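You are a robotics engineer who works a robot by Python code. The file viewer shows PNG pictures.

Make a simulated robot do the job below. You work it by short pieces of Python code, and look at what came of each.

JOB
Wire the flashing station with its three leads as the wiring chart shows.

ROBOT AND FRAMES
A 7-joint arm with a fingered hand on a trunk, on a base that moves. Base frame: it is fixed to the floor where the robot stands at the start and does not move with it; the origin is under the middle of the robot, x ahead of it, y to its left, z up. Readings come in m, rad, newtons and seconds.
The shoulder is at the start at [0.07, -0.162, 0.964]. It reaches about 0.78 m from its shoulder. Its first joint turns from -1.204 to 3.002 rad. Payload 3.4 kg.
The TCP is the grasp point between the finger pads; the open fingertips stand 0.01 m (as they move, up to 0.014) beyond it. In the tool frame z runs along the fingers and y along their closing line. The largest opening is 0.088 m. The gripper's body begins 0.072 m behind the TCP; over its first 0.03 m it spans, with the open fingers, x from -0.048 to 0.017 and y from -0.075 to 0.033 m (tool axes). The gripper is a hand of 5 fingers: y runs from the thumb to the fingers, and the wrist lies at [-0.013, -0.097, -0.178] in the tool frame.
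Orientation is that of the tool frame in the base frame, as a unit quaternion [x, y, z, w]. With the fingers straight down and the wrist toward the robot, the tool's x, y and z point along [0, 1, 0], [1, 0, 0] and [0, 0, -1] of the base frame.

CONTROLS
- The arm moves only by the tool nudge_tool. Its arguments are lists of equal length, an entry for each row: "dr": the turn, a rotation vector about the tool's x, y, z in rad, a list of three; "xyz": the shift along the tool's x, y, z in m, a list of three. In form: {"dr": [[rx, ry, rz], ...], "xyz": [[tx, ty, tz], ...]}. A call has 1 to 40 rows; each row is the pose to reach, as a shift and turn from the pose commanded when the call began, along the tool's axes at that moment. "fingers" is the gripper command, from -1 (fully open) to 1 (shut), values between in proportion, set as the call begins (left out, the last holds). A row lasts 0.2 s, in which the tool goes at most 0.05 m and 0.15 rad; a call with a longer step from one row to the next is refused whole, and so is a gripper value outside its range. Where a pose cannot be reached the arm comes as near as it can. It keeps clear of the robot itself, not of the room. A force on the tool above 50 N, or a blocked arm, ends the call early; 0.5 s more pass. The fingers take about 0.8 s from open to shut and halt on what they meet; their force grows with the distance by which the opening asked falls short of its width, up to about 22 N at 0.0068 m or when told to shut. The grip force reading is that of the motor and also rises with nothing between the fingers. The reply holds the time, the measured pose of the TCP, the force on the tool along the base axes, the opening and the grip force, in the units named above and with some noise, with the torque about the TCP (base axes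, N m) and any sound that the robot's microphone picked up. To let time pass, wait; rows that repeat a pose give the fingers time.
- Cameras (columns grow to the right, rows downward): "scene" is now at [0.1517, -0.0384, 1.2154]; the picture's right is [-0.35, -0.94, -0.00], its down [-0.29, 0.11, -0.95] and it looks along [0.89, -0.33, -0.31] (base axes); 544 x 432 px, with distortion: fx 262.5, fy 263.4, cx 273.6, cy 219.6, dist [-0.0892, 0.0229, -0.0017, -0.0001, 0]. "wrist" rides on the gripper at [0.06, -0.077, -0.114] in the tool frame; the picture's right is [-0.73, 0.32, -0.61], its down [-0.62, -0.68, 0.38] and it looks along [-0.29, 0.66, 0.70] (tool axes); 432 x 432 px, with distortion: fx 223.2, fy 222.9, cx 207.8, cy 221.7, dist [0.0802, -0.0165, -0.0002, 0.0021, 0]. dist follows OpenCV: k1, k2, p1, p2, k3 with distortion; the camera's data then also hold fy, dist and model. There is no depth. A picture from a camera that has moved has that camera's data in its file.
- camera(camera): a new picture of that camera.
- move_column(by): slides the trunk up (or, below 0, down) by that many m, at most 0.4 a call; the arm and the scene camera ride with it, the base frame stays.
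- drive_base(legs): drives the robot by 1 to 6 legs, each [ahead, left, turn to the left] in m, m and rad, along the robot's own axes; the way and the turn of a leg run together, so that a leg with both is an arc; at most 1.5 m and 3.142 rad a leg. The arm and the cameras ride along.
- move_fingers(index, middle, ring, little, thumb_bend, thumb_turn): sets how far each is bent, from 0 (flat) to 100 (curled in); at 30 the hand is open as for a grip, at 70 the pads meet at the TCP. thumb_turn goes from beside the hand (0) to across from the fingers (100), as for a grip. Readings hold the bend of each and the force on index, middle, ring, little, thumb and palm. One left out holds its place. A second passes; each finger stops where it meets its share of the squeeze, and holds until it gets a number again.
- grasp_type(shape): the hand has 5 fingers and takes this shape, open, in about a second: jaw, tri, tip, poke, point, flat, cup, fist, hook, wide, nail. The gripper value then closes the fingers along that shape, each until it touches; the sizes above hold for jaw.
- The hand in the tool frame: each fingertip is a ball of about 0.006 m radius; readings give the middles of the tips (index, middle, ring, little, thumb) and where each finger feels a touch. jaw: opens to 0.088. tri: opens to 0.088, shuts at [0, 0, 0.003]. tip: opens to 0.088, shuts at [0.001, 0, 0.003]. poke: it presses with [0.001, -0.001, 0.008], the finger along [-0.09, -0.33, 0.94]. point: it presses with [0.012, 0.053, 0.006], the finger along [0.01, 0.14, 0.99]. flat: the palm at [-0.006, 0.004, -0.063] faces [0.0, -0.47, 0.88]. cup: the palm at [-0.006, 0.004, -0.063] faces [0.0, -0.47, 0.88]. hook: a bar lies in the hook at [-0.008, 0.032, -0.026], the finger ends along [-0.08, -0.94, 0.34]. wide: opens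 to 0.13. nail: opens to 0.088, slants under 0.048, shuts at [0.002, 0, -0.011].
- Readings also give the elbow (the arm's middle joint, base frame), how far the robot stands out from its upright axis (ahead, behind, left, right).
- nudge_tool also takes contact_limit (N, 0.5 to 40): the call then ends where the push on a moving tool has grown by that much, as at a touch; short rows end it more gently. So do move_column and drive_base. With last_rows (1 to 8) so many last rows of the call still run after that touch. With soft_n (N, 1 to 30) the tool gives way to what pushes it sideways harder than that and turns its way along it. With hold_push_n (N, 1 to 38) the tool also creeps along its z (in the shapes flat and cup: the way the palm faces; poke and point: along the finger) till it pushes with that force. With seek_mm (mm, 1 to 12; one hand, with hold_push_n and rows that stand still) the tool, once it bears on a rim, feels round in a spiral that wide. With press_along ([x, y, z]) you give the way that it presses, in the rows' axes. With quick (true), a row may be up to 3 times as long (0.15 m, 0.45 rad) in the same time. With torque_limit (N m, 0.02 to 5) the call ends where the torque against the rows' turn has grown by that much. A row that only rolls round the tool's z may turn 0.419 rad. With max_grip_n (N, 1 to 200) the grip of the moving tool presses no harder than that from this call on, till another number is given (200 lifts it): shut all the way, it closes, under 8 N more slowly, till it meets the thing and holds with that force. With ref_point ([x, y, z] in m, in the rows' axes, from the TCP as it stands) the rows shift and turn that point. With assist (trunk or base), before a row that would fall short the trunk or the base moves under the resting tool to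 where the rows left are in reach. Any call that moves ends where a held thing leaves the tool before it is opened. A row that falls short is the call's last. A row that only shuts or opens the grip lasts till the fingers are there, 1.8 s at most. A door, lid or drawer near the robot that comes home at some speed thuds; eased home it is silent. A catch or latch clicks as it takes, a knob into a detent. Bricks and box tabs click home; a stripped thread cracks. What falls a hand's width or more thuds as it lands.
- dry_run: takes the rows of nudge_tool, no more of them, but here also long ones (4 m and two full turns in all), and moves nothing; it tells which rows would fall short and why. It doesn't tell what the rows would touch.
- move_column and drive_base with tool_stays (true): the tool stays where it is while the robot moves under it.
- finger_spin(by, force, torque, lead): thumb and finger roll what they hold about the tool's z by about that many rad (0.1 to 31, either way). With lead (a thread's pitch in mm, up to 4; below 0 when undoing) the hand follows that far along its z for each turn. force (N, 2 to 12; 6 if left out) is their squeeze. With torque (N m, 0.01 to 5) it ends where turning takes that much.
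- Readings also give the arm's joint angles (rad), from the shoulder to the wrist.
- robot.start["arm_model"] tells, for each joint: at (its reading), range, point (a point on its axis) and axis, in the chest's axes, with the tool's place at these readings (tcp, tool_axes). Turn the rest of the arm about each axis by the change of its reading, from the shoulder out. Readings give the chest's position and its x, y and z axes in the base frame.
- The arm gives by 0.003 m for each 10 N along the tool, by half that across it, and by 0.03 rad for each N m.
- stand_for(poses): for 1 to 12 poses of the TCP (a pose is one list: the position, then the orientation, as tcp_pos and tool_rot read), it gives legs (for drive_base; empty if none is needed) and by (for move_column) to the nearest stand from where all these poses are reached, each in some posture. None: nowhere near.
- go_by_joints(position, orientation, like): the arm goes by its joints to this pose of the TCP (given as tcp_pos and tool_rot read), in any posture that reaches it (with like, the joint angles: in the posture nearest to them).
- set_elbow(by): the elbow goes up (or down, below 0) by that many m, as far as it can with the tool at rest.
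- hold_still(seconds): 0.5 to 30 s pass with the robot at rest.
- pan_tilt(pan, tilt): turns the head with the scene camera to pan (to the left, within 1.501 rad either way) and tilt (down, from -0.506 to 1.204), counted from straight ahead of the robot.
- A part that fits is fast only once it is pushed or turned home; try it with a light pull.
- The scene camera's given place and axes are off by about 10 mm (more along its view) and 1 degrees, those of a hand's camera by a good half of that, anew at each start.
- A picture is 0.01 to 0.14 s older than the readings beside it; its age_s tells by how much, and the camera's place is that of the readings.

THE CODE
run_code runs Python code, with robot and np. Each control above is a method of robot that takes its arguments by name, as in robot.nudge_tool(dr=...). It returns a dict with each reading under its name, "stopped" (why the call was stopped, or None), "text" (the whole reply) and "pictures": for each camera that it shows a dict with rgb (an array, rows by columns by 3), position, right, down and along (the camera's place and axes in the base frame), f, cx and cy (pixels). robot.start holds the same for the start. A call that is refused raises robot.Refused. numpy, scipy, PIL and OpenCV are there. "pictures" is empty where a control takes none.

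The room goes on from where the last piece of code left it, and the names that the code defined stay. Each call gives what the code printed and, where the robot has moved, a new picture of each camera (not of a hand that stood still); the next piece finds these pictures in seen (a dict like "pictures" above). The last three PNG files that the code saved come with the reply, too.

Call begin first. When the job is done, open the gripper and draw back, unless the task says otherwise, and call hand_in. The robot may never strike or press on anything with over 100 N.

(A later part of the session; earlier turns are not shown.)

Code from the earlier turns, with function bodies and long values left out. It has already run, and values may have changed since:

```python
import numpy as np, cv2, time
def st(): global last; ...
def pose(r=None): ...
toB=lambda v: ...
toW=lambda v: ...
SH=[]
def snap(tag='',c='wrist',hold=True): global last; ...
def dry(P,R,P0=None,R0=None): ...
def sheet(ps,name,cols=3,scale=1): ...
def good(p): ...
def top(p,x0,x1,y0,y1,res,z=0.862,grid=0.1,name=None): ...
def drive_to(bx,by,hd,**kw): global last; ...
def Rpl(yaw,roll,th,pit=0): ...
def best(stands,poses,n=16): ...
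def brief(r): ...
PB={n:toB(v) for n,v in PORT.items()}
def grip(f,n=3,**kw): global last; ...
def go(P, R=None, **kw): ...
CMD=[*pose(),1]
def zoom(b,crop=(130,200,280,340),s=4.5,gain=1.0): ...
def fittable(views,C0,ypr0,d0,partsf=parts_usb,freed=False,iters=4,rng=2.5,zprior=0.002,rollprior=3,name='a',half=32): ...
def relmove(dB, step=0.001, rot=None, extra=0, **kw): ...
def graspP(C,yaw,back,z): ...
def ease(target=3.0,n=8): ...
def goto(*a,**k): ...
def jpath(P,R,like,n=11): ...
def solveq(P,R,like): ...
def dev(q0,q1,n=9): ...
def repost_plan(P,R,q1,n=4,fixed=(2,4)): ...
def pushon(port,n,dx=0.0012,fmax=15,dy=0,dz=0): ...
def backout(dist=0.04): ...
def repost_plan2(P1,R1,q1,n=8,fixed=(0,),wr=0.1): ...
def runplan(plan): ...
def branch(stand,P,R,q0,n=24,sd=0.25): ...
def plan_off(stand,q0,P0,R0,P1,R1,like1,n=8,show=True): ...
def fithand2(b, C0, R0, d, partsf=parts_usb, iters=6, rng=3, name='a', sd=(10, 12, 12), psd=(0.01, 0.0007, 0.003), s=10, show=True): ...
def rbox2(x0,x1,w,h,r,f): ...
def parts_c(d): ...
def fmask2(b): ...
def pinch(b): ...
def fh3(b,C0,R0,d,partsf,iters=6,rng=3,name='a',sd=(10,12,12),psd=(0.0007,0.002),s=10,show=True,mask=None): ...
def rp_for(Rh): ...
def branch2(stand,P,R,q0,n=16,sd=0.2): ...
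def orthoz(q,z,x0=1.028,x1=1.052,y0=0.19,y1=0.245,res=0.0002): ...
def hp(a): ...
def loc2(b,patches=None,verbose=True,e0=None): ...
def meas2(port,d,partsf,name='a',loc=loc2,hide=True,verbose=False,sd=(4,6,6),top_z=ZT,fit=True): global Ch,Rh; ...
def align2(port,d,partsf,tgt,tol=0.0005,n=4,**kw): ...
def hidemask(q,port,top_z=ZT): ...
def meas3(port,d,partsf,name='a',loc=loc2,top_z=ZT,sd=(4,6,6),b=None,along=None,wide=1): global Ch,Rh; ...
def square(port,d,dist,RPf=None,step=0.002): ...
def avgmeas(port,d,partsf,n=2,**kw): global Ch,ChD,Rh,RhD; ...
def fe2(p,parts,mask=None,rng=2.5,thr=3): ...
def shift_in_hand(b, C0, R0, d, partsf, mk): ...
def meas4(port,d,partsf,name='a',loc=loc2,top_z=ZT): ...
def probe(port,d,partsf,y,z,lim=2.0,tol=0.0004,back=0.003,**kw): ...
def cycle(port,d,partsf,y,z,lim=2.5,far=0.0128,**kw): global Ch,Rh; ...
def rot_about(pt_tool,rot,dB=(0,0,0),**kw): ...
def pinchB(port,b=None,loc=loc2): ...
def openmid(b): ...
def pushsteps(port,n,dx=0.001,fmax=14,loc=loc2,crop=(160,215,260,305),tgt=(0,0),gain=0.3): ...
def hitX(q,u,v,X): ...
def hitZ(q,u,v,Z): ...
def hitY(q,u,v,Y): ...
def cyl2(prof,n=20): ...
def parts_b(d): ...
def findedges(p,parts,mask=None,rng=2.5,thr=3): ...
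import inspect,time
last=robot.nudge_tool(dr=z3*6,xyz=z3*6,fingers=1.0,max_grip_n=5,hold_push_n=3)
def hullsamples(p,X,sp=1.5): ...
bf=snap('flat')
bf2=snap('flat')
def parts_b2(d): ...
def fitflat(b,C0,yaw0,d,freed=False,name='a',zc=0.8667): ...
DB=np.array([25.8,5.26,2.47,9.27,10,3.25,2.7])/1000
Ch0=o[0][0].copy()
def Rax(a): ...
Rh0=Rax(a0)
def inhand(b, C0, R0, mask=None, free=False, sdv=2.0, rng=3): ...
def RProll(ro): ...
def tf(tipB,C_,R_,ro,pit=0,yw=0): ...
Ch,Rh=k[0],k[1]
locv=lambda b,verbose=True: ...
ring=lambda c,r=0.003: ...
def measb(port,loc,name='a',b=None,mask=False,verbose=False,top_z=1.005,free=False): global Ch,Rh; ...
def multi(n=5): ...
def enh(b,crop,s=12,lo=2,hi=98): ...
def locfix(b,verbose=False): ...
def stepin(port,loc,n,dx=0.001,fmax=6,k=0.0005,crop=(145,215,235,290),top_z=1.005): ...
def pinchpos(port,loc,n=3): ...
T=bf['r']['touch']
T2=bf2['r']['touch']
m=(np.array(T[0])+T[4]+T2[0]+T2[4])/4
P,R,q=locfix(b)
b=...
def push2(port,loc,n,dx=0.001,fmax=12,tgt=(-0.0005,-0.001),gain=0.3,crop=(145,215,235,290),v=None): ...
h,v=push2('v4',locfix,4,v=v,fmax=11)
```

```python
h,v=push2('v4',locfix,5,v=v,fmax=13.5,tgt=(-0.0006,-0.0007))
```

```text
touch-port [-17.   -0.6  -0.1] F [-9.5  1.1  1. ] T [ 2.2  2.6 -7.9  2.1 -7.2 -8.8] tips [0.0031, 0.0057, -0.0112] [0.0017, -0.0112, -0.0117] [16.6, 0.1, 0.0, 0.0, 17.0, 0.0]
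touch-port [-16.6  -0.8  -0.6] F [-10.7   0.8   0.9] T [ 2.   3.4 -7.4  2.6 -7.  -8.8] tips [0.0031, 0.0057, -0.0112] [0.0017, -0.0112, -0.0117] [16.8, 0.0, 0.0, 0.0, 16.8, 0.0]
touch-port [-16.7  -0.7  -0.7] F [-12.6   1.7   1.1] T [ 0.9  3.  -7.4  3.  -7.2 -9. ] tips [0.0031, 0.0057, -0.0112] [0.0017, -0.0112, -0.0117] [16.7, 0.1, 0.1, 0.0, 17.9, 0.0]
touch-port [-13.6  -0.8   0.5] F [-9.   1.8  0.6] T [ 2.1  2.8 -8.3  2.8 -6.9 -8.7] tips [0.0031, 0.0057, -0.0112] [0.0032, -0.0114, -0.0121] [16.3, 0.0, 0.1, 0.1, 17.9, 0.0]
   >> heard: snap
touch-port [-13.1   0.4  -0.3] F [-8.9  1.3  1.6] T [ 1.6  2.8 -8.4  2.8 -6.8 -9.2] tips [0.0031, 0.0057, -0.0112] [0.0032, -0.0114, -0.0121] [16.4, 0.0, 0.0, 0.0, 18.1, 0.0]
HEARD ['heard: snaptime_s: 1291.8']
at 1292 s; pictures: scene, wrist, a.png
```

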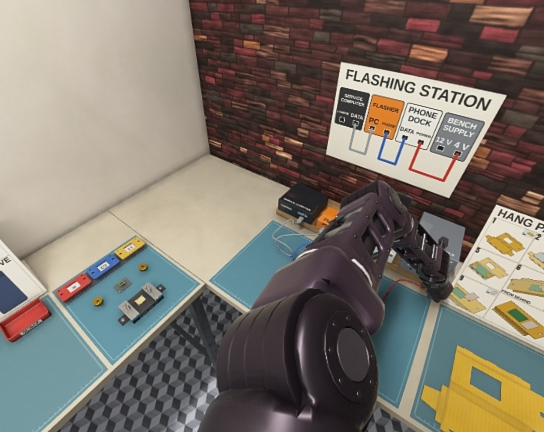

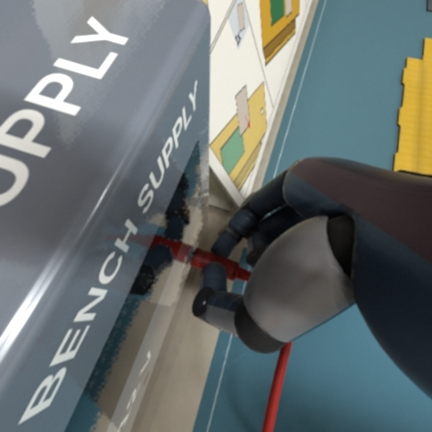

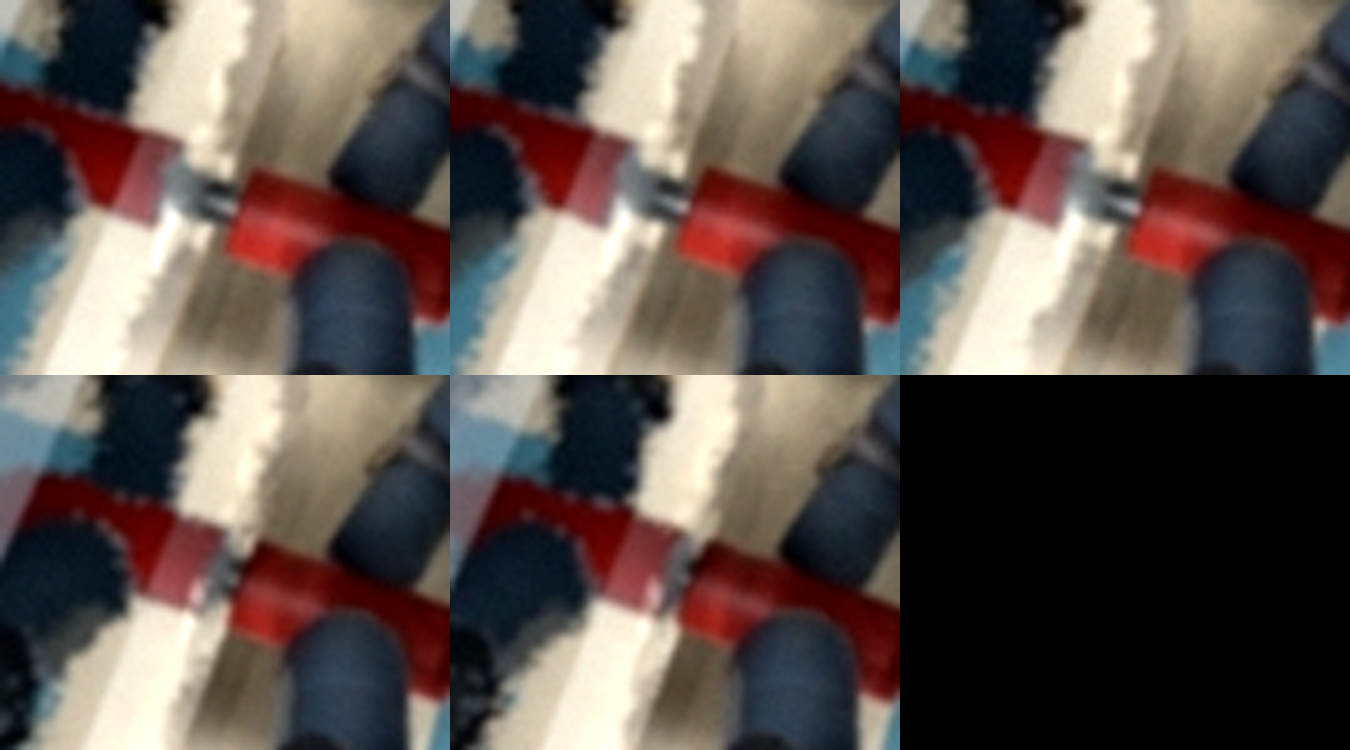

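```python
h,v=push2('v4',locfix,5,v=v,fmax=13.5,tgt=(-0.0004,-0.0004))
```

```text
touch-port [-12.4  -1.3   0.2] F [-10.7   2.1   2.2] T [ 2.   3.1 -8.2  2.9 -6.8 -9.4] tips [0.0031, 0.0057, -0.0112] [0.0032, -0.0114, -0.0121] [16.5, 0.1, 0.0, 0.1, 18.9, 0.0]
touch-port [-11.8  -0.4   0.1] F [-15.2   2.6   2.7] T [ 1.9  3.4 -8.   2.9 -8.  -8.8] tips [0.0031, 0.0057, -0.0112] [0.0032, -0.0114, -0.0121] [17.0, 0.0, 0.0, 0.0, 20.5, 0.0]
at 1296 s; pictures: scene, wrist, a.png
```

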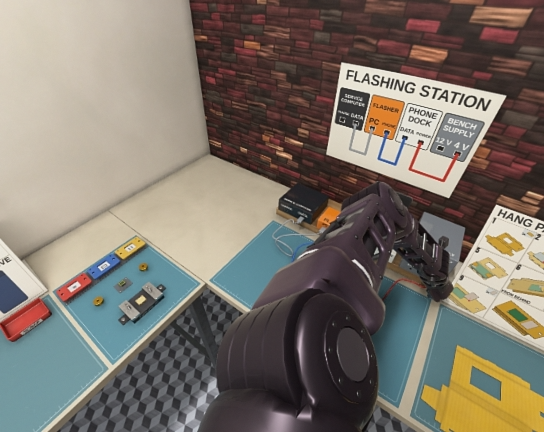

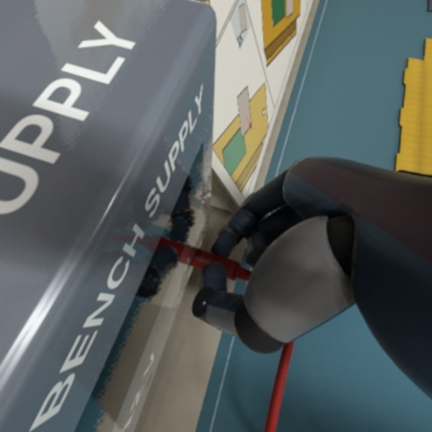

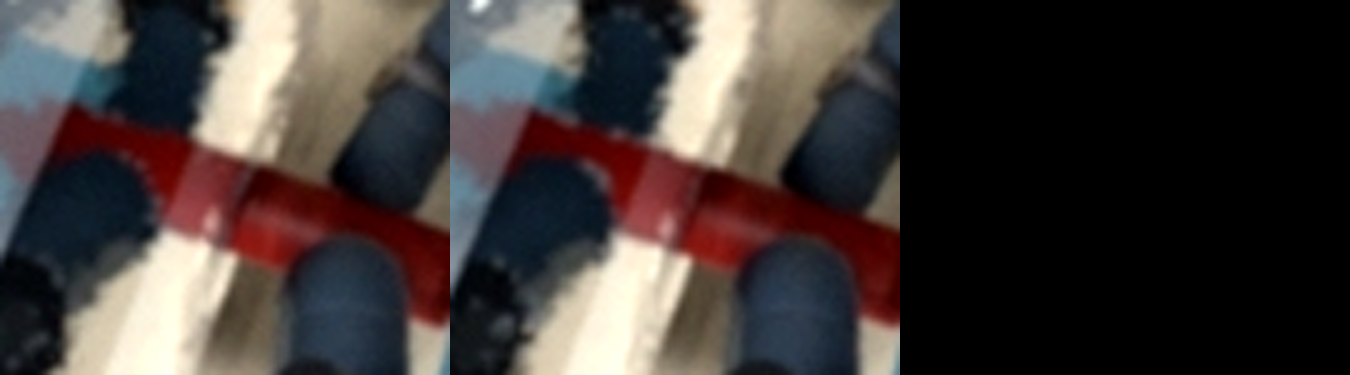

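```python
ease(0.0,10)
F=toB(last['mean force']); relmove([0,np.clip(F[1]*0.0003,-0.001,0.001),np.clip(F[2]*0.0003,-0.001,0.001)],step=0.001,extra=1,quiet=True)
ease(-2.0,4); b1=snap('pull'); print(toB(last['mean force']))
ease(1.0,5)
grip(0.75,3,max_grip_n=200); grip(0.5,3)
b2=snap('rel')
relmove(toB(-CMD[1][:,2])*0.025,step=0.003,contact_limit=3,quiet=True); brief(last)
relmove([-0.04,0,0.02],step=0.006,contact_limit=3,quiet=True); brief(last)
b3=snap('after')
sheet([enh(b,(145,215,235,290),5) for b in (b1,b2)],'a',2)
```

```text
t 1301.3 B [1.0142 0.0173 0.8978] F [-0.7  1.1  2.6] open 0.0047 ff [15.7, 0.1, 0.1, 0.1, 17.6, 0.0] q [-0.87  1.29 -1.53  1.14 -1.17 -0.35  0.41] elbow [0.78 0.2  1.24] stopped None
   >> touch: [[0.0017, 0.0024, -0.0078], -, -, -, [0.0037, -0.0083, -0.0094]]
t 1306.7 B [1.0146 0.0188 0.8973] F [ 1.5 -0.9  1.8] open 0.0039 ff [16.0, 0.0, 0.1, 0.1, 15.9, 0.1] q [-0.86  1.29 -1.53  1.15 -1.15 -0.36  0.39] elbow [0.78 0.21 1.24] stopped None
   >> touch: [[0.0045, 0.0031, -0.0067], -, -, -, [0.0043, -0.009, -0.008]]
[ 2.4036 -0.8221  1.12  ]
t 1310.5 B [1.0141 0.0175 0.8978] F [-1.   0.9  2.2] open 0.0044 ff [15.1, 0.1, 0.0, 0.1, 16.9, 0.1] q [-0.87  1.29 -1.53  1.14 -1.17 -0.35  0.41] elbow [0.78 0.21 1.24] stopped None
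   >> touch: [[0.0013, 0.0026, -0.0069], -, -, -, [0.0026, -0.0075, -0.0086]]
t 1312.5 B [1.0137 0.0172 0.898 ] F [-0.2  0.2  0.7] open 0.0108 ff [0.0, 0.1, 0.0, 0.0, 0.4, 0.1] q [-0.87  1.29 -1.53  1.15 -1.16 -0.35  0.41] elbow [0.77 0.21 1.24] stopped None
   >> touch: [-, -, -, -, [0.0008, -0.0068, -0.0086]]
t 1313.6 B [1.0138 0.0172 0.898 ] F [-0.4  0.1  0.1] open 0.0218 ff [0.0, 0.0, 0.0, 0.0, 0.0, 0.0] q [-0.87  1.29 -1.53  1.15 -1.16 -0.35  0.41] elbow [0.77 0.21 1.24] stopped None
t 1316.3 B [0.9992 0.0109 0.9174] F [-0.9 -0.7  1.2] open 0.0215 ff [0.1, 0.0, 0.0, 0.0, 0.0, 0.0] q [-0.89  1.35 -1.56  1.29 -1.02 -0.44  0.27] elbow [0.78 0.22 1.25] stopped None
t 1318.7 B [0.959  0.0095 0.9385] F [ 0.9 -0.1  0.6] open 0.0215 ff [0.1, 0.1, 0.1, 0.1, 0.1, 0.0] q [-0.89  1.44 -1.59  1.55 -0.8  -0.56  0.02] elbow [0.77 0.24 1.27] stopped None
at 1319 s; pictures: scene, wrist, a.png
```

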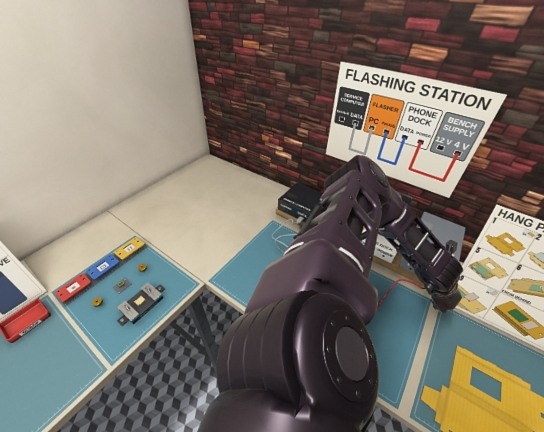

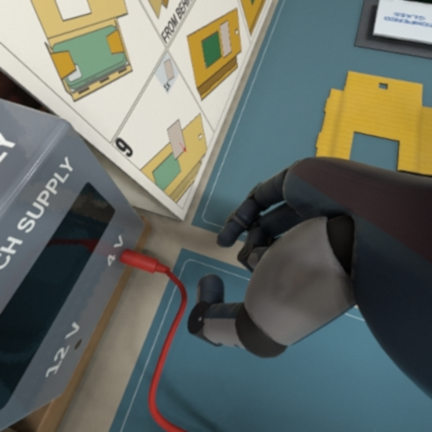

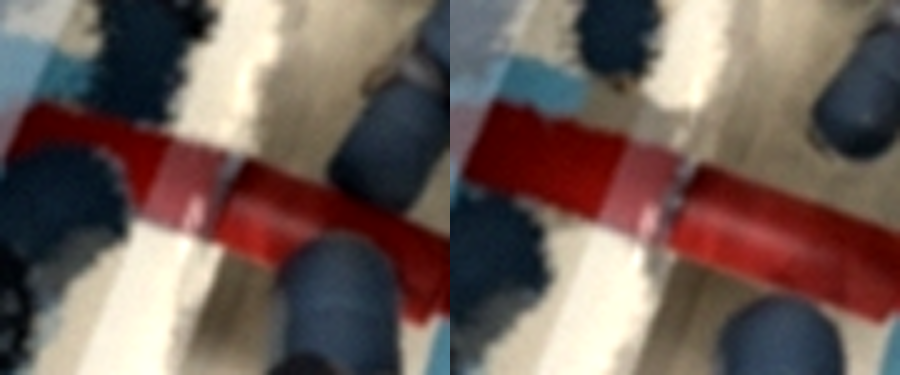

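```python
go(np.array([0.88,0.08,1.0]),Rpl(20,10,30),step=0.02,astep=0.05,quiet=True); brief(last)
for P_,R_ in (([0.74,0.34,0.95],Rpl(85,0,30)),([0.74,0.38,0.86],Rpl(85,0,30))):
    print(dry(toW(P_),R_).split('\n')[0][:250])
stands=[(0.355,by,hd,cz) for by in (-0.1,0.05,0.16) for hd in (90,112) for cz in (1.2,1.3)]
pv=PB['dp']+[-0.018,0,-0.008]
poses=[(np.array([0.735,0.385,0.858]),Rpl(85,-3,32)),(np.array([0.8,0.25,0.93]),Rpl(45,5,32)),(pv,Rpl(0,10,32)),(pv,Rpl(0,20,32))]
m,Q=best(stands,poses,n=16)
for s_,mm,q in zip(stands,m,Q): print(s_,np.round(mm,2),np.round(q[0],2),np.round(q[3],2))
```

```text
t 1321.9 B [0.8804 0.0797 0.999 ] F [ 0.6  0.5 -0.1] open 0.0215 ff [0.1, 0.1, 0.0, 0.1, 0.0, 0.1] q [-0.86  1.75 -1.56  2.13 -0.38 -0.83 -0.82] elbow [0.75 0.31 1.33] stopped None
would fall short: row 8 (row 8: joint 3, 6 at its end (1 is at the shoulder); short by 0.027 m and 0.087 rad; another posture of the arm reaches the last pose; with assist the robot looks for a place from which the rows are in reach)
every row is in reach
(0.355, -0.1, 90, 1.2) [0.03 0.24 0.21 0.45] [ 1.56  0.97 -2.34  1.83 -2.6   1.38  0.03] [-0.66  1.91 -0.35  1.41 -1.59  0.96  0.34]
(0.355, -0.1, 90, 1.3) [ 0.36 -1.    0.24  0.36] [ 0.18 -0.04  0.43  1.52  2.45  0.99 -1.58] [ 1.03  1.39 -1.89  1.16 -1.88  1.05  0.33]
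(0.355, -0.1, 112, 1.2) [0.27 0.29 0.7  0.66] [ 0.42 -0.13  1.24  1.98 -0.53 -1.09  0.82] [ 0.03  1.91 -1.57  1.36 -1.18  0.56  0.12]
(0.355, -0.1, 112, 1.3) [0.19 0.27 0.62 0.75] [ 1.06  1.28 -2.2   1.66  0.36 -1.21 -2.82] [ 0.21  1.6  -1.75  1.1  -1.25  0.55  0.19]
(0.355, 0.05, 90, 1.2) [-1.  -1.   0.6  0.6] [ 1.07  1.38 -1.97  2.34 -2.86  1.41  0.04] [ 0.32  1.96 -1.45  1.71 -1.89  0.79  0.44]
(0.355, 0.05, 90, 1.3) [-1.    0.05  0.52  0.75] [ 1.26  0.97 -2.57  1.98 -2.86  1.41  0.53] [-0.15  1.68 -1.16  1.48 -1.99  0.66  0.62]
(0.355, 0.05, 112, 1.2) [-1.   -1.    0.69  0.61] [-0.74  1.81 -0.71  2.37 -2.86  1.41  0.73] [-0.17  1.87 -1.96  1.56 -1.96 -0.07  1.02]
(0.355, 0.05, 112, 1.3) [-1.    0.19  0.85  0.61] [ 0.86  1.36 -2.35  2.03 -2.86  1.41  0.72] [-0.14  1.58 -1.95  1.32 -0.74 -0.01 -0.1 ]
(0.355, 0.16, 90, 1.2) [-1.   -1.    0.57  0.55] [-0.37  1.51 -0.86  2.51 -2.86  1.41  0.22] [-0.24  2.02 -1.56  1.75  0.69 -0.22 -1.95]
(0.355, 0.16, 90, 1.3) [ 0.38 -1.    0.79  0.74] [-0.71  0.03  0.39  2.14 -0.46 -0.91  1.82] [ 0.19  1.72 -1.82  1.52  0.8  -0.38 -2.15]
(0.355, 0.16, 112, 1.2) [-1.   -1.    0.37  0.1 ] [-0.58  1.62 -1.22  2.51 -2.86  1.41  0.94] [ 1.11  2.44 -2.47  1.52 -1.9   0.51  0.11]
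(0.355, 0.16, 112, 1.3) [0.12 0.04 0.62 0.63] [ 0.47 -0.28  2.31  2.1   0.55 -1.04 -0.27] [-0.52  1.4  -1.91  1.28 -1.1  -0.36  0.38]
at 1322 s; pictures: scene, wrist
```

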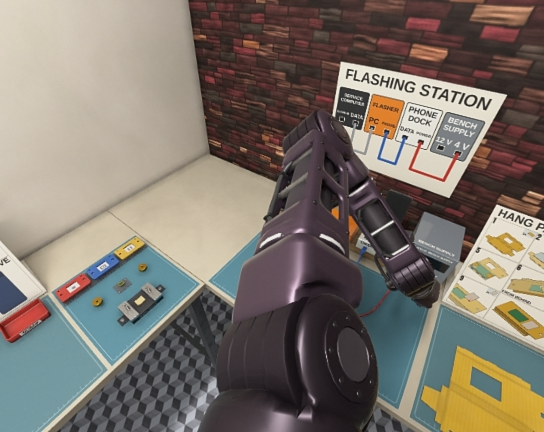

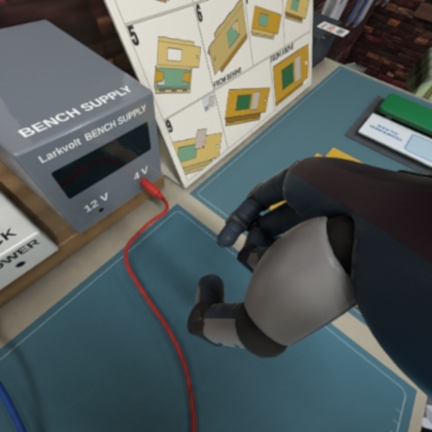

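```python
for P_,R_ in (([0.80,0.27,0.96],Rpl(70,10,10)),([0.78,0.30,0.95],Rpl(80,10,10)),([0.80,0.30,0.95],Rpl(90,15,5))):
    print(dry(toW(P_),R_).split('\n')[0][:150])
go(np.array([0.78,0.30,0.95]),Rpl(80,10,10),step=0.02,astep=0.05,quiet=True,extra=1); w1=snap('v'); brief(last)
top(good(w1),0.66,0.86,0.25,0.48,0.0003,z=0.8667,grid=0.02,name='a');
```

```text
every row is in reach
every row is in reach
every row is in reach
t 1327.8 B [0.7786 0.3002 0.9482] F [-0.3 -0.5 -0.2] open 0.0215 ff [0.1, 0.0, 0.0, 0.1, 0.0, 0.1] q [-0.83  2.03 -1.04  2.24 -0.1  -0.79 -2.12] elbow [0.71 0.37 1.38] stopped None
at 1328 s; pictures: scene, wrist, a.png
```

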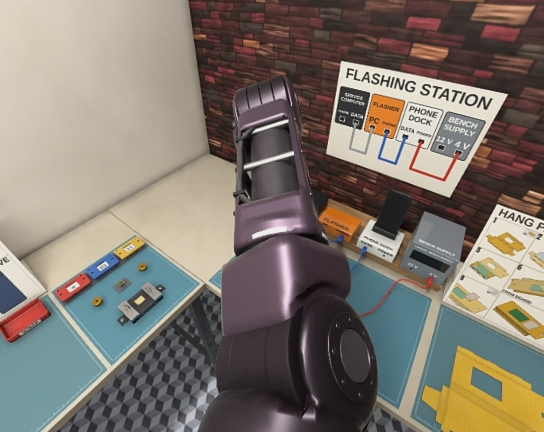

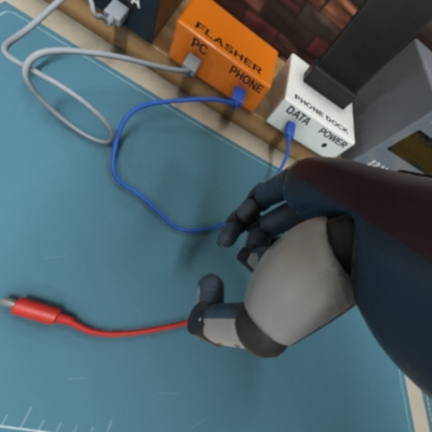

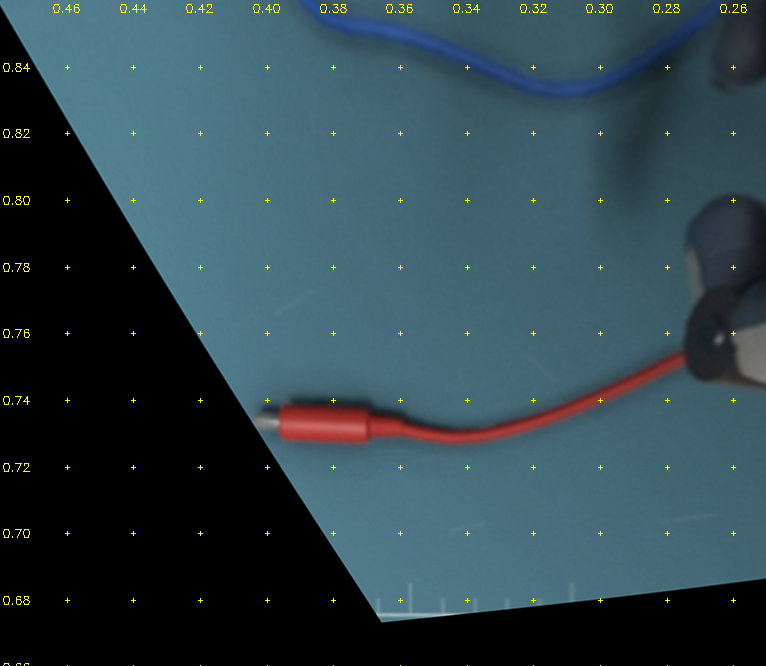

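```python
C2=np.array([0.7333,0.396,0.8667]); yaw2=88
mid=np.array([0.0025,-0.0003,-0.011])
Rg=Rpl(yaw2,-3,30); Pg=graspP(C2,yaw2,0.016,0.8675)-toB(Rg@mid)
q0=np.array([-0.3,1.5,-1.2,1.9,0.0,-1.1,-2.4]); res=[]
t0=time.time()
for bx in (0.15,0.25,0.355):
  for by in (-0.1,0.05,0.16,0.265):
    for hd in (60,90,112):
      for cz in (1.3,1.44):
        m,q,el=branch2((bx,by,hd,cz),Pg,Rg,q0,n=8,sd=0.3); res.append((m,(bx,by,hd,cz),q,el))
res.sort(key=lambda r:-r[0])
for m,s_,q,el in res[:14]: print(round(m,2),s_,np.round(q,2),np.round(el,2))
print(time.time()-t0)
```

```text
0.68 (0.15, 0.05, 112, 1.3) [-0.35  1.51 -1.29  1.38 -0.25 -0.73 -2.28] [0.56 0.28 1.25]
0.55 (0.25, 0.05, 112, 1.44) [ 0.01  1.05 -1.56  1.07 -0.12 -0.87 -2.45] [0.61 0.27 1.26]
0.49 (0.15, 0.265, 90, 1.44) [-0.12  1.   -1.54  0.84 -0.7  -0.77 -2.18] [0.56 0.31 1.25]
0.48 (0.15, 0.16, 90, 1.44) [ 0.16  0.99 -1.64  0.83 -0.48 -0.65 -2.43] [0.55 0.26 1.25]
0.43 (0.15, 0.16, 112, 1.3) [-0.45  1.45 -1.52  1.46 -0.45 -0.98 -1.94] [0.56 0.37 1.24]
0.42 (0.15, 0.265, 90, 1.3) [-0.4   1.52 -1.32  1.61 -0.6  -0.99 -2.32] [0.62 0.32 1.26]
0.41 (0.25, 0.16, 112, 1.44) [-0.41  0.99 -1.21  1.16 -0.38 -1.   -2.35] [0.62 0.31 1.26]
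0.37 (0.25, 0.16, 90, 1.44) [ 0.26  1.02 -1.79  1.27 -0.29 -1.04 -2.6 ] [0.66 0.27 1.26]
0.37 (0.15, 0.265, 60, 1.44) [ 0.61  0.85 -2.04  0.93 -0.59 -0.66 -2.63] [0.57 0.24 1.25]
0.36 (0.25, 0.265, 90, 1.44) [-0.3   1.01 -1.25  1.28 -0.61 -1.05 -2.56] [0.66 0.29 1.26]
0.35 (0.25, 0.265, 112, 1.44) [-0.65  0.84 -1.07  1.08 -0.61 -1.06 -2.21] [0.62 0.35 1.25]
0.34 (0.25, 0.05, 112, 1.3) [-0.37  1.53 -1.15  1.76 -0.1  -1.07 -2.51] [0.66 0.29 1.26]
0.33 (0.25, 0.05, 90, 1.44) [ 0.63  0.87 -2.11  1.08 -0.01 -0.9  -2.68] [0.63 0.24 1.26]
0.32 (0.15, 0.16, 90, 1.3) [ 0.32  1.52 -1.71  1.6  -0.34 -0.85 -2.68] [0.62 0.24 1.26]
5.940755367279053
at 1328 s; pictures: none, as the robot has not moved
```

```python
drive_to(0.20,0.05,112,tool_stays=True); CMD[:]=[*pose(),1]
go(Pg+[0.0,-0.02,0.06],Rg,step=0.012,astep=0.04,quiet=True,extra=1,contact_limit=4); w1=snap('v'); brief(last)
go(Pg+[0.025,-0.025,0.035],Rg,step=0.008,astep=0.04,quiet=True,extra=1,contact_limit=3); w2=snap('v'); brief(last)
C2,ypr,_=fittable([w1,w2],C2,[88,0,0],DB,partsf=parts_b,rng=2.0,zprior=0.001,name='b')
sheet([top(good(w),0.70,0.77,0.35,0.42,0.00015,z=0.8667,grid=0.01) for w in (w1,w2)],'a',2)
```

```text
t 1331.4 B [0.7837 0.3003 0.9492] F [-0.4  0.   0.8] open 0.0215 ff [0.0, 0.0, 0.0, 0.0, 0.1, 0.0] q [-0.52  1.87 -1.45  1.64 -0.68 -0.34 -1.67] elbow [0.59 0.32 1.37] stopped None
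base [  0.199   0.053 111.9  ] [0.261, 0.261, 0.261, 0.684] [0.1821, -0.1029, 1.3121]
t 1335.8 B [0.7325 0.3623 0.9176] F [-0.2  0.1  0. ] open 0.0215 ff [0.0, 0.1, 0.1, 0.1, 0.0, 0.0] q [-0.63  1.71 -1.12  1.8  -0.22 -0.99 -2.2 ] elbow [0.6  0.31 1.32] stopped None
t 1338.2 B [0.7596 0.3571 0.8911] F [-0.1  0.1  0.5] open 0.0215 ff [0.0, 0.0, 0.0, 0.0, 0.1, 0.1] q [-0.63  1.61 -1.11  1.62 -0.26 -0.9  -2.2 ] elbow [0.61 0.29 1.29] stopped None
C [0.7344 0.3945 0.8659] ypr [86.3582  2.3009 -1.4927] dims [25.7997  5.2611  2.6468  9.2695 10.0002  3.2509  2.6994] off [-0.3  0.8  0.2 -0.2]
at 1338 s; pictures: scene, wrist, b.png, a.png
```

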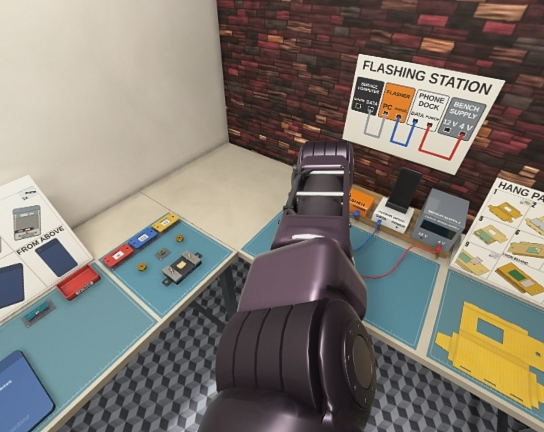

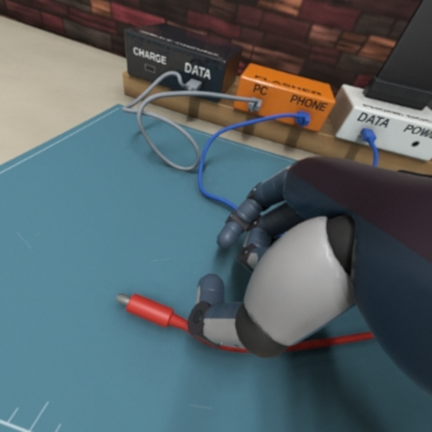

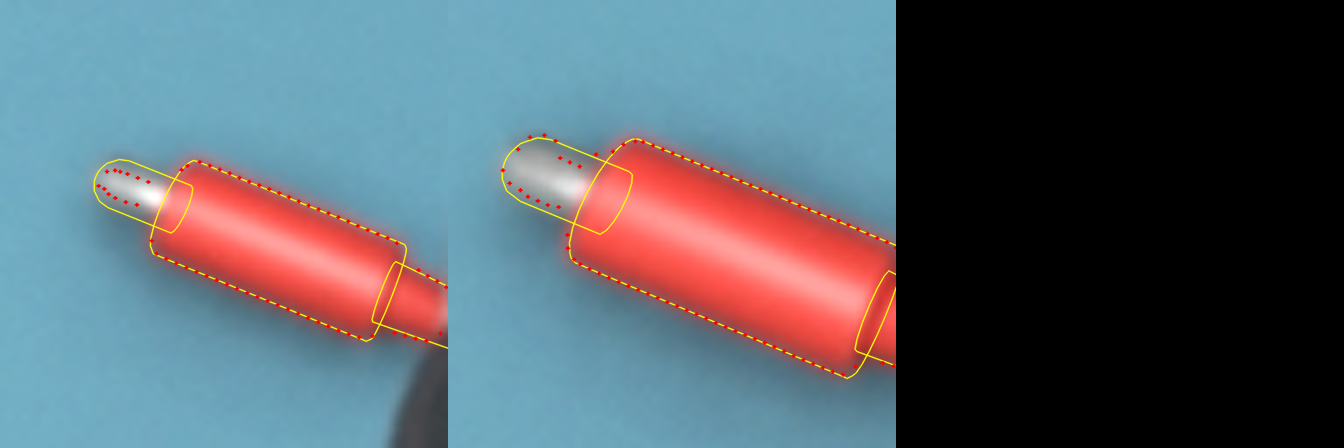

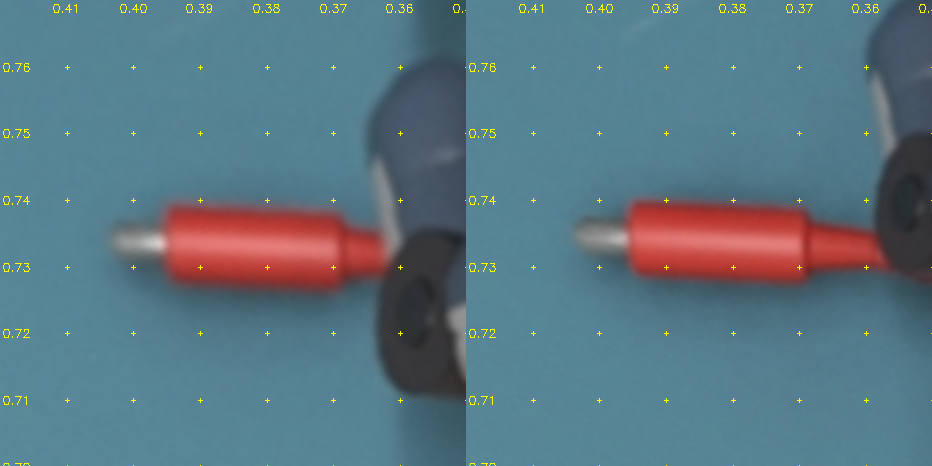

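```python
C2=np.array([0.734,0.395,0.8667]); yaw2=87
mid=np.array([0.0025,-0.0012,-0.011])
Rg=Rpl(yaw2,-3,32); Pg=graspP(C2,yaw2,0.0165,0.8675)-toB(Rg@mid)
go(Pg+[0,0,0.025],Rg,step=0.006,astep=0.04,extra=1,quiet=True,contact_limit=3)
grip(0.58,3)
go(Pg+[0,0,0.008],Rg,step=0.003,extra=1,quiet=True,contact_limit=2)
b=snap('pick'); brief(last); P,R=pose()
ft=np.array(last['fingertips']); print(np.round(toB(P+ft[[0,4]]@R.T),4))
o=fitflat(b,C2,yaw2,DB); sheet([o[2]],'a',1)
```

```text
t 1341.2 B [0.7356 0.3825 0.8812] F [-0.2 -0.1  0. ] open 0.0181 ff [0.0, 0.1, 0.1, 0.1, 0.1, 0.1] q [-0.57  1.57 -1.05  1.65 -0.18 -0.96 -2.33] elbow [0.61 0.29 1.28] stopped None
t 1343.4 B [0.7345 0.3824 0.865 ] F [ 0.2  0.  -0.4] open 0.018 ff [0.0, 0.0, 0.1, 0.0, 0.1, 0.1] q [-0.55  1.51 -1.03  1.59 -0.19 -0.95 -2.38] elbow [0.61 0.28 1.27] stopped None
[[0.7485 0.3781 0.8754]
 [0.7186 0.3783 0.8754]]
C [0.7341 0.3945] yaw 87.6681298633966 dims [25.8001  5.2601  2.6466  9.2693] Ch [11.2261 -1.1379  5.7323] th 32.24455666015479 ty -0.5602175594928518 rms 0.5514391456880422
at 1343 s; pictures: scene, wrist, a.png
```

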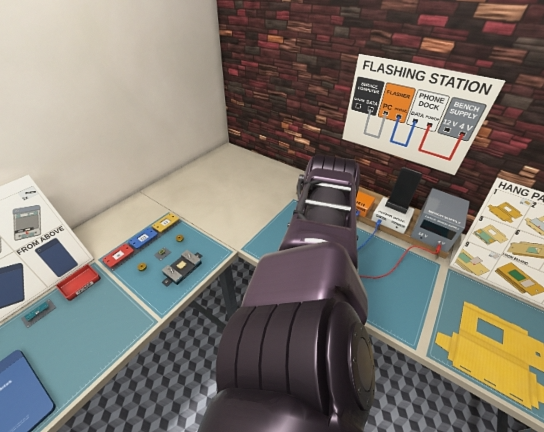

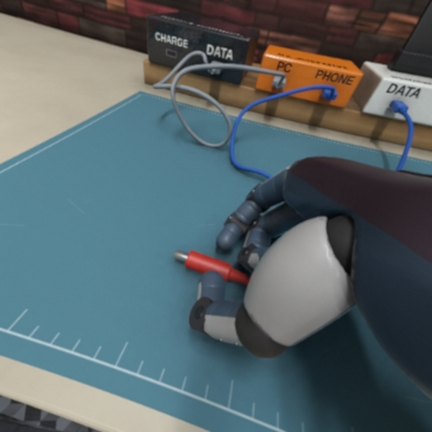

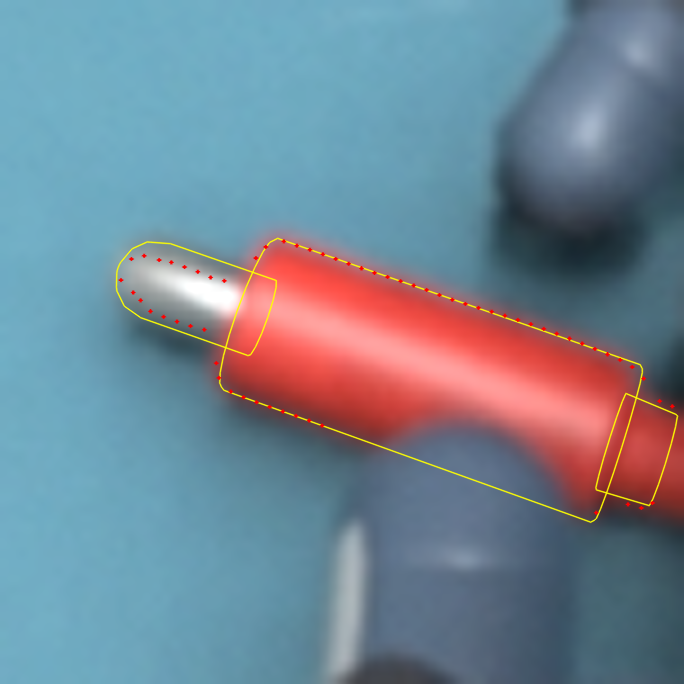

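```python
relmove([0,0,-0.006],step=0.001,quiet=True,contact_limit=2.5); brief(last)
relmove([0,0,-0.0045],step=0.0007,contact_limit=1.8,quiet=True); brief(last)
st(); P,R=pose(); ft=np.array(last['fingertips']); print(np.round(toB(P+ft[[0,4]]@R.T),4),toB(last['mean force']),last['finger forces'])
assert toB(P+ft[[0,4]]@R.T)[:,2].max()<0.869
grip(1.0,6,max_grip_n=7); st(); print(last['finger forces'])
b1=snap('g'); sheet([zoom(b1,(150,200,290,340),4.5,1.3)],'a',1)
```

```text
t 1345.1 B [0.7343 0.3818 0.8593] F [-0.9 -0.3  0.8] open 0.018 ff [0.0, 0.0, 0.1, 0.1, 0.1, 0.0] q [-0.54  1.49 -1.03  1.57 -0.19 -0.94 -2.39] elbow [0.61 0.28 1.26] stopped None
t 1346.8 B [0.7359 0.3829 0.858 ] F [ 0.6 -0.4  1.3] open 0.0181 ff [0.0, 0.0, 0.0, 0.0, 1.1, 0.1] q [-0.54  1.48 -1.03  1.56 -0.19 -0.94 -2.4 ] elbow [0.61 0.28 1.26] stopped stopped in row 6: the force on the tool changed by as much as was asked; the commanded pose now lies on the row's line, as far along as the tool got
   >> touch: [-, -, -, -, [-0.002, -0.0181, -0.005]]
   >> stopped in row 6: the force on the tool changed by as much as was asked; the commanded pose now lies on the row's line, as far along as the tool got
[[0.7499 0.3789 0.8683]
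 [0.719  0.379  0.8677]] [0.0743 0.1967 0.94  ] [0.1, 0.0, 0.0, 0.0, 1.1, 0.1]
t 1349.2 B [0.7359 0.3829 0.8578] F [ 0.1 -0.   1.1] open 0.0063 ff [2.3, 0.1, 0.0, 0.0, 2.1, 0.0] q [-0.54  1.48 -1.03  1.56 -0.19 -0.94 -2.4 ] elbow [0.61 0.28 1.26] stopped None
   >> touch: [[0.0017, 0.0027, -0.0082], -, -, -, [0.0011, -0.0073, -0.0111]]
[2.2, 0.1, 0.1, 0.0, 2.2, 0.0]
at 1350 s; pictures: scene, wrist, a.png
```

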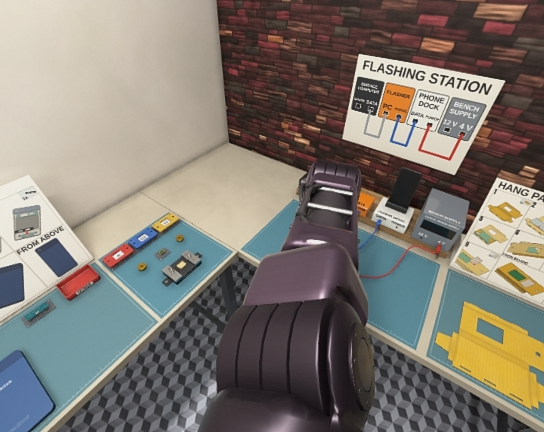

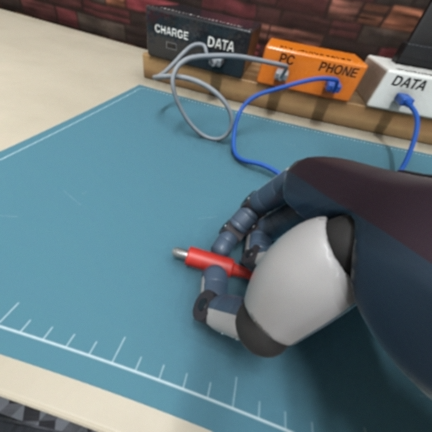

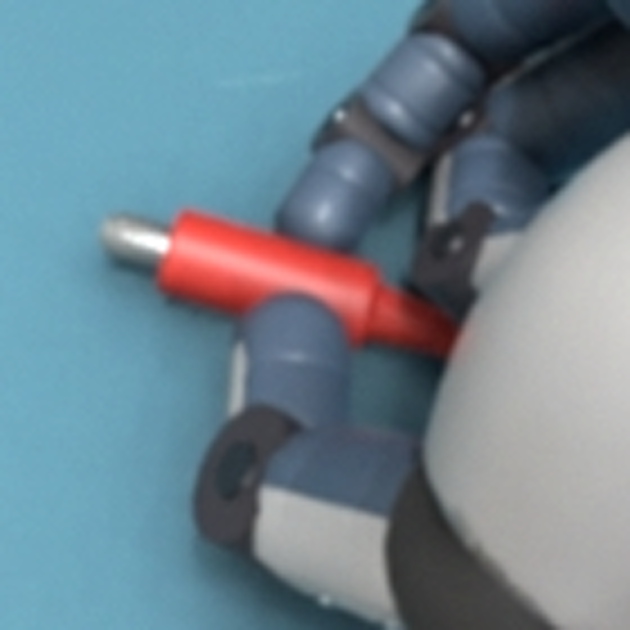

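```python
grip(1.0,4,max_grip_n=13); grip(1.0,4,max_grip_n=18)
bf=multi(3); o=fitflat(bf,C2,yaw2,DB)
Ch0=o[0].copy(); Rh0=Rax(o[1]); print(pinch(bf)*1000,last['finger forces'])
relmove([0,0,0.025],step=0.003,quiet=True)
b2=multi(3); brief(last)
k=inhand(b2,Ch0,Rh0); print(k[2]); sheet([o[2],k[3]],'a',2)
```

```text
t 1351.1 B [0.7358 0.3827 0.858 ] F [ 0.2 -0.2  0.7] open 0.0048 ff [4.9, 0.0, 0.1, 0.0, 5.0, 0.0] q [-0.54  1.48 -1.03  1.56 -0.19 -0.94 -2.4 ] elbow [0.61 0.28 1.26] stopped None
   >> touch: [[0.0028, 0.0029, -0.0092], -, -, -, [0.0018, -0.0082, -0.0104]]
t 1352.0 B [0.7359 0.3829 0.8579] F [ 0.  -0.5  0.8] open 0.0049 ff [7.0, 0.1, 0.1, 0.0, 7.1, 0.0] q [-0.54  1.48 -1.03  1.56 -0.19 -0.94 -2.4 ] elbow [0.61 0.28 1.26] stopped None
   >> touch: [[0.0027, 0.0025, -0.0074], -, -, -, [0.0038, -0.0085, -0.0086]]
C [0.7309 0.3944] yaw 90.21888693419174 dims [25.8001  5.2588  2.6462  9.2696] Ch [15.5209 -4.025  -0.7498] th 32.03143577098456 ty -3.1263568443012644 rms 0.6300862107847107
[ 3.11 -2.66 -9.21] [7.1, 0.0, 0.0, 0.0, 7.3, 0.0]
t 1355.1 B [0.7353 0.3835 0.8822] F [ 0.4 -0.3 -0.3] open 0.0048 ff [6.8, 0.0, 0.0, 0.0, 6.8, 0.0] q [-0.57  1.58 -1.05  1.65 -0.18 -0.96 -2.33] elbow [0.61 0.29 1.29] stopped None
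   >> touch: [[0.0024, 0.0033, -0.0072], -, -, -, [0.0037, -0.0077, -0.0085]]
[-0.0087 -0.0334  0.373  -0.0001  0.5282 68.    ]
at 1355 s; pictures: scene, wrist, a.png
```

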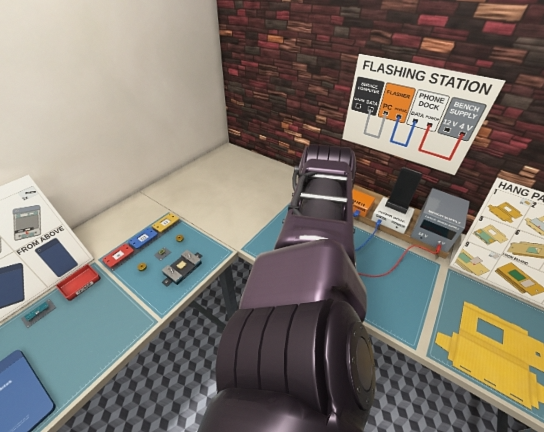

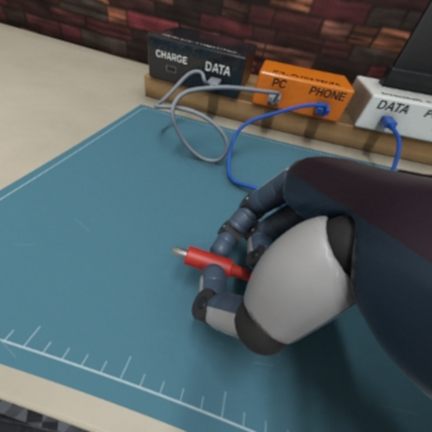

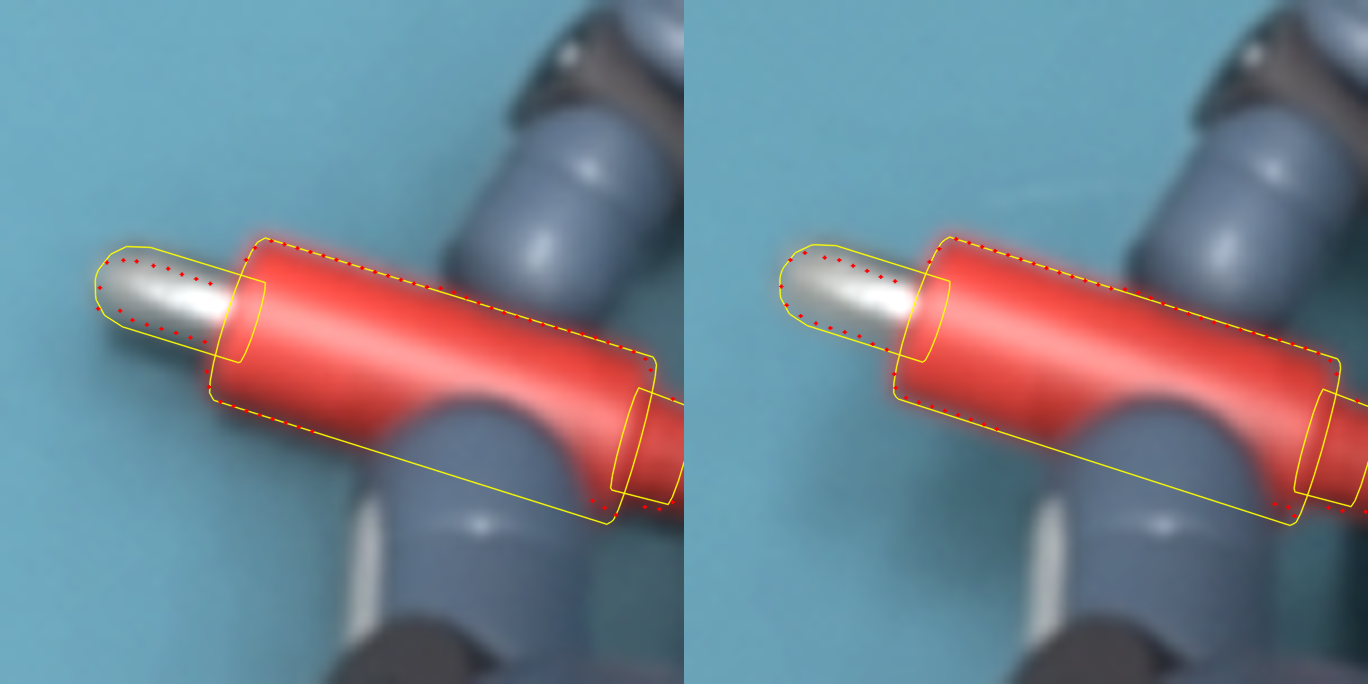

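```python
Ch,Rh=k[0],k[1]
qq=np.array([-0.6,1.35,-1.6,1.3,-0.6,-0.4,-0.3])
for s_ in ((0.2,0.05,112,1.31),(0.3,0.16,112,1.31),(0.355,0.16,112,1.31),(0.355,0.2,112,1.31),(0.355,0.24,100,1.31),(0.355,0.2,90,1.31)):
    for ro in (5,15):
        P_,R_=tf(PB['dp']+[0.003,0,0],Ch,Rh,ro)
        m,q,el=branch2(s_,P_,R_,qq,n=10,sd=0.2); print(s_,ro,round(m,2),np.round(q,2),np.round(el,2))
for P_,R_ in (([0.74,0.30,0.92],Rpl(60,5,32)),([0.76,0.24,0.92],Rpl(20,10,32)),([0.9,0.17,0.92],Rpl(0,10,32))):
    print(dry(toW(P_),R_).split('\n')[0][:150])
```

```text
(0.2, 0.05, 112, 1.31) 5 -1.0 [-0.51  1.03 -0.46  0.03 -1.44  1.07 -0.69] [0.61 0.2  1.2 ]
(0.2, 0.05, 112, 1.31) 15 -1.0 [-0.63  1.02 -0.25  0.05 -1.31  0.97 -0.77] [0.61 0.18 1.2 ]
(0.3, 0.16, 112, 1.31) 5 -1.0 [-0.65  1.25 -1.66  0.75 -0.04  0.35 -0.81] [0.72 0.32 1.21]
(0.3, 0.16, 112, 1.31) 15 0.44 [-0.56  1.24 -1.96  0.79 -2.15 -0.37  1.56] [0.71 0.32 1.21]
(0.355, 0.16, 112, 1.31) 5 -1.0 [-0.48  1.41 -1.78  1.2  -0.73  0.09 -0.12] [0.77 0.36 1.24]
(0.355, 0.16, 112, 1.31) 15 0.65 [-0.51  1.4  -1.85  1.22 -1.37 -0.19  0.63] [0.77 0.35 1.24]
(0.355, 0.2, 112, 1.31) 5 -1.0 [-0.76  1.34 -1.53  1.16 -0.57  0.03 -0.31] [0.78 0.37 1.24]
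(0.355, 0.2, 112, 1.31) 15 0.58 [-0.57  1.31 -1.9   1.17 -1.28 -0.29  0.59] [0.77 0.37 1.23]
(0.355, 0.24, 100, 1.31) 5 0.77 [-0.38  1.48 -1.76  1.29  0.96 -0.16 -2.  ] [0.81 0.36 1.26]
(0.355, 0.24, 100, 1.31) 15 0.72 [-0.43  1.47 -1.81  1.29 -0.71 -0.18 -0.24] [0.81 0.36 1.26]
(0.355, 0.2, 90, 1.31) 5 0.52 [-0.42  1.63 -1.27  1.42  1.16 -0.55 -2.48] [0.83 0.27 1.3 ]
(0.355, 0.2, 90, 1.31) 15 0.85 [-0.27  1.65 -1.51  1.45  0.9  -0.33 -2.15] [0.83 0.27 1.31]
every row is in reach
every row is in reach
would fall short: row 11 (row 11: joint 7 at its end (1 is at the shoulder); short by 0.024 m and 0.14 rad; another posture of the arm reaches the las
at 1355 s; pictures: scene, wrist
```

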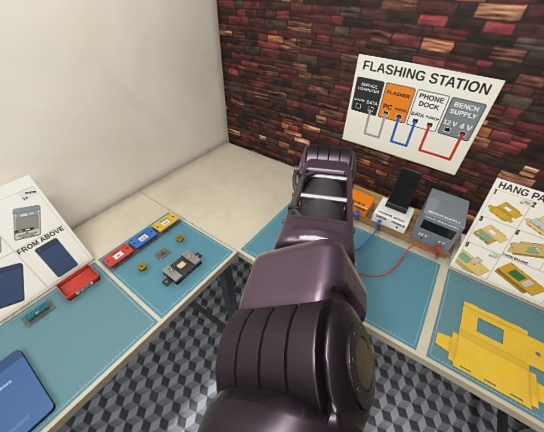

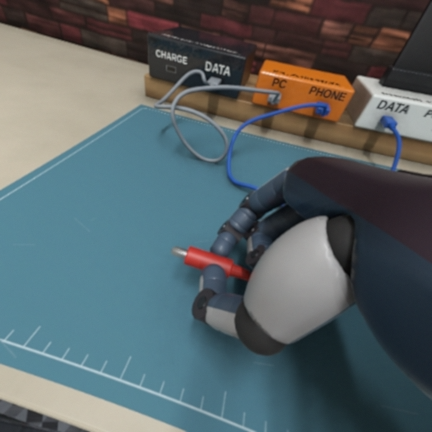

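```python
go(np.array([0.74,0.31,0.915]),Rpl(60,8,32),step=0.008,astep=0.025,quiet=True); brief(last)
go(np.array([0.77,0.22,0.915]),Rpl(15,18,32),step=0.008,astep=0.025,quiet=True); brief(last)
b2=snap('c'); print(inhand(b2,Ch0,Rh0)[2])
drive_to(0.24,0.17,112,tool_stays=True); CMD[:]=[*pose(),1]
b2=snap('c'); k=inhand(b2,Ch0,Rh0); print(k[2]); sheet([k[3]],'a',1)
```

```text
t 1359.8 B [0.7396 0.3094 0.9151] F [-0.5 -0.3  0.2] open 0.0048 ff [6.8, 0.0, 0.0, 0.0, 6.8, 0.0] q [-0.61  1.75 -1.19  1.86  0.   -0.82 -1.87] elbow [0.6  0.31 1.33] stopped None
   >> touch: [[0.0031, 0.0029, -0.0083], -, -, -, [0.0028, -0.008, -0.0088]]
t 1366.6 B [0.7706 0.219  0.9159] F [ 0.3 -0.4 -0.4] open 0.0047 ff [7.0, 0.0, 0.0, 0.1, 6.7, 0.0] q [-0.59  1.75 -1.32  1.77  0.32 -0.43 -1.39] elbow [0.6  0.31 1.33] stopped None
   >> touch: [[0.0036, 0.003, -0.0083], -, -, -, [0.0039, -0.0079, -0.009]]
[ 0.1032 -0.3199  1.4311  0.0001  0.4694 67.    ]
t 1370.1 B [0.7697 0.2195 0.9158] F [ 0.6  0.1 -0.1] open 0.0047 ff [6.8, 0.1, 0.0, 0.0, 6.8, 0.0] q [-0.6   1.59 -1.58  1.94 -0.2  -0.75 -0.9 ] elbow [0.65 0.39 1.3 ] stopped None
   >> touch: [[0.0027, 0.0034, -0.008], -, -, -, [0.003, -0.0085, -0.0089]]
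base [  0.238   0.165 111.957] [0.261, 0.261, 0.261, 0.533] [0.2928, -0.0477, 1.3124]
[ 0.1309 -0.3334  3.0094  0.0001  0.4738 67.    ]
at 1371 s; pictures: scene, wrist, a.png
```

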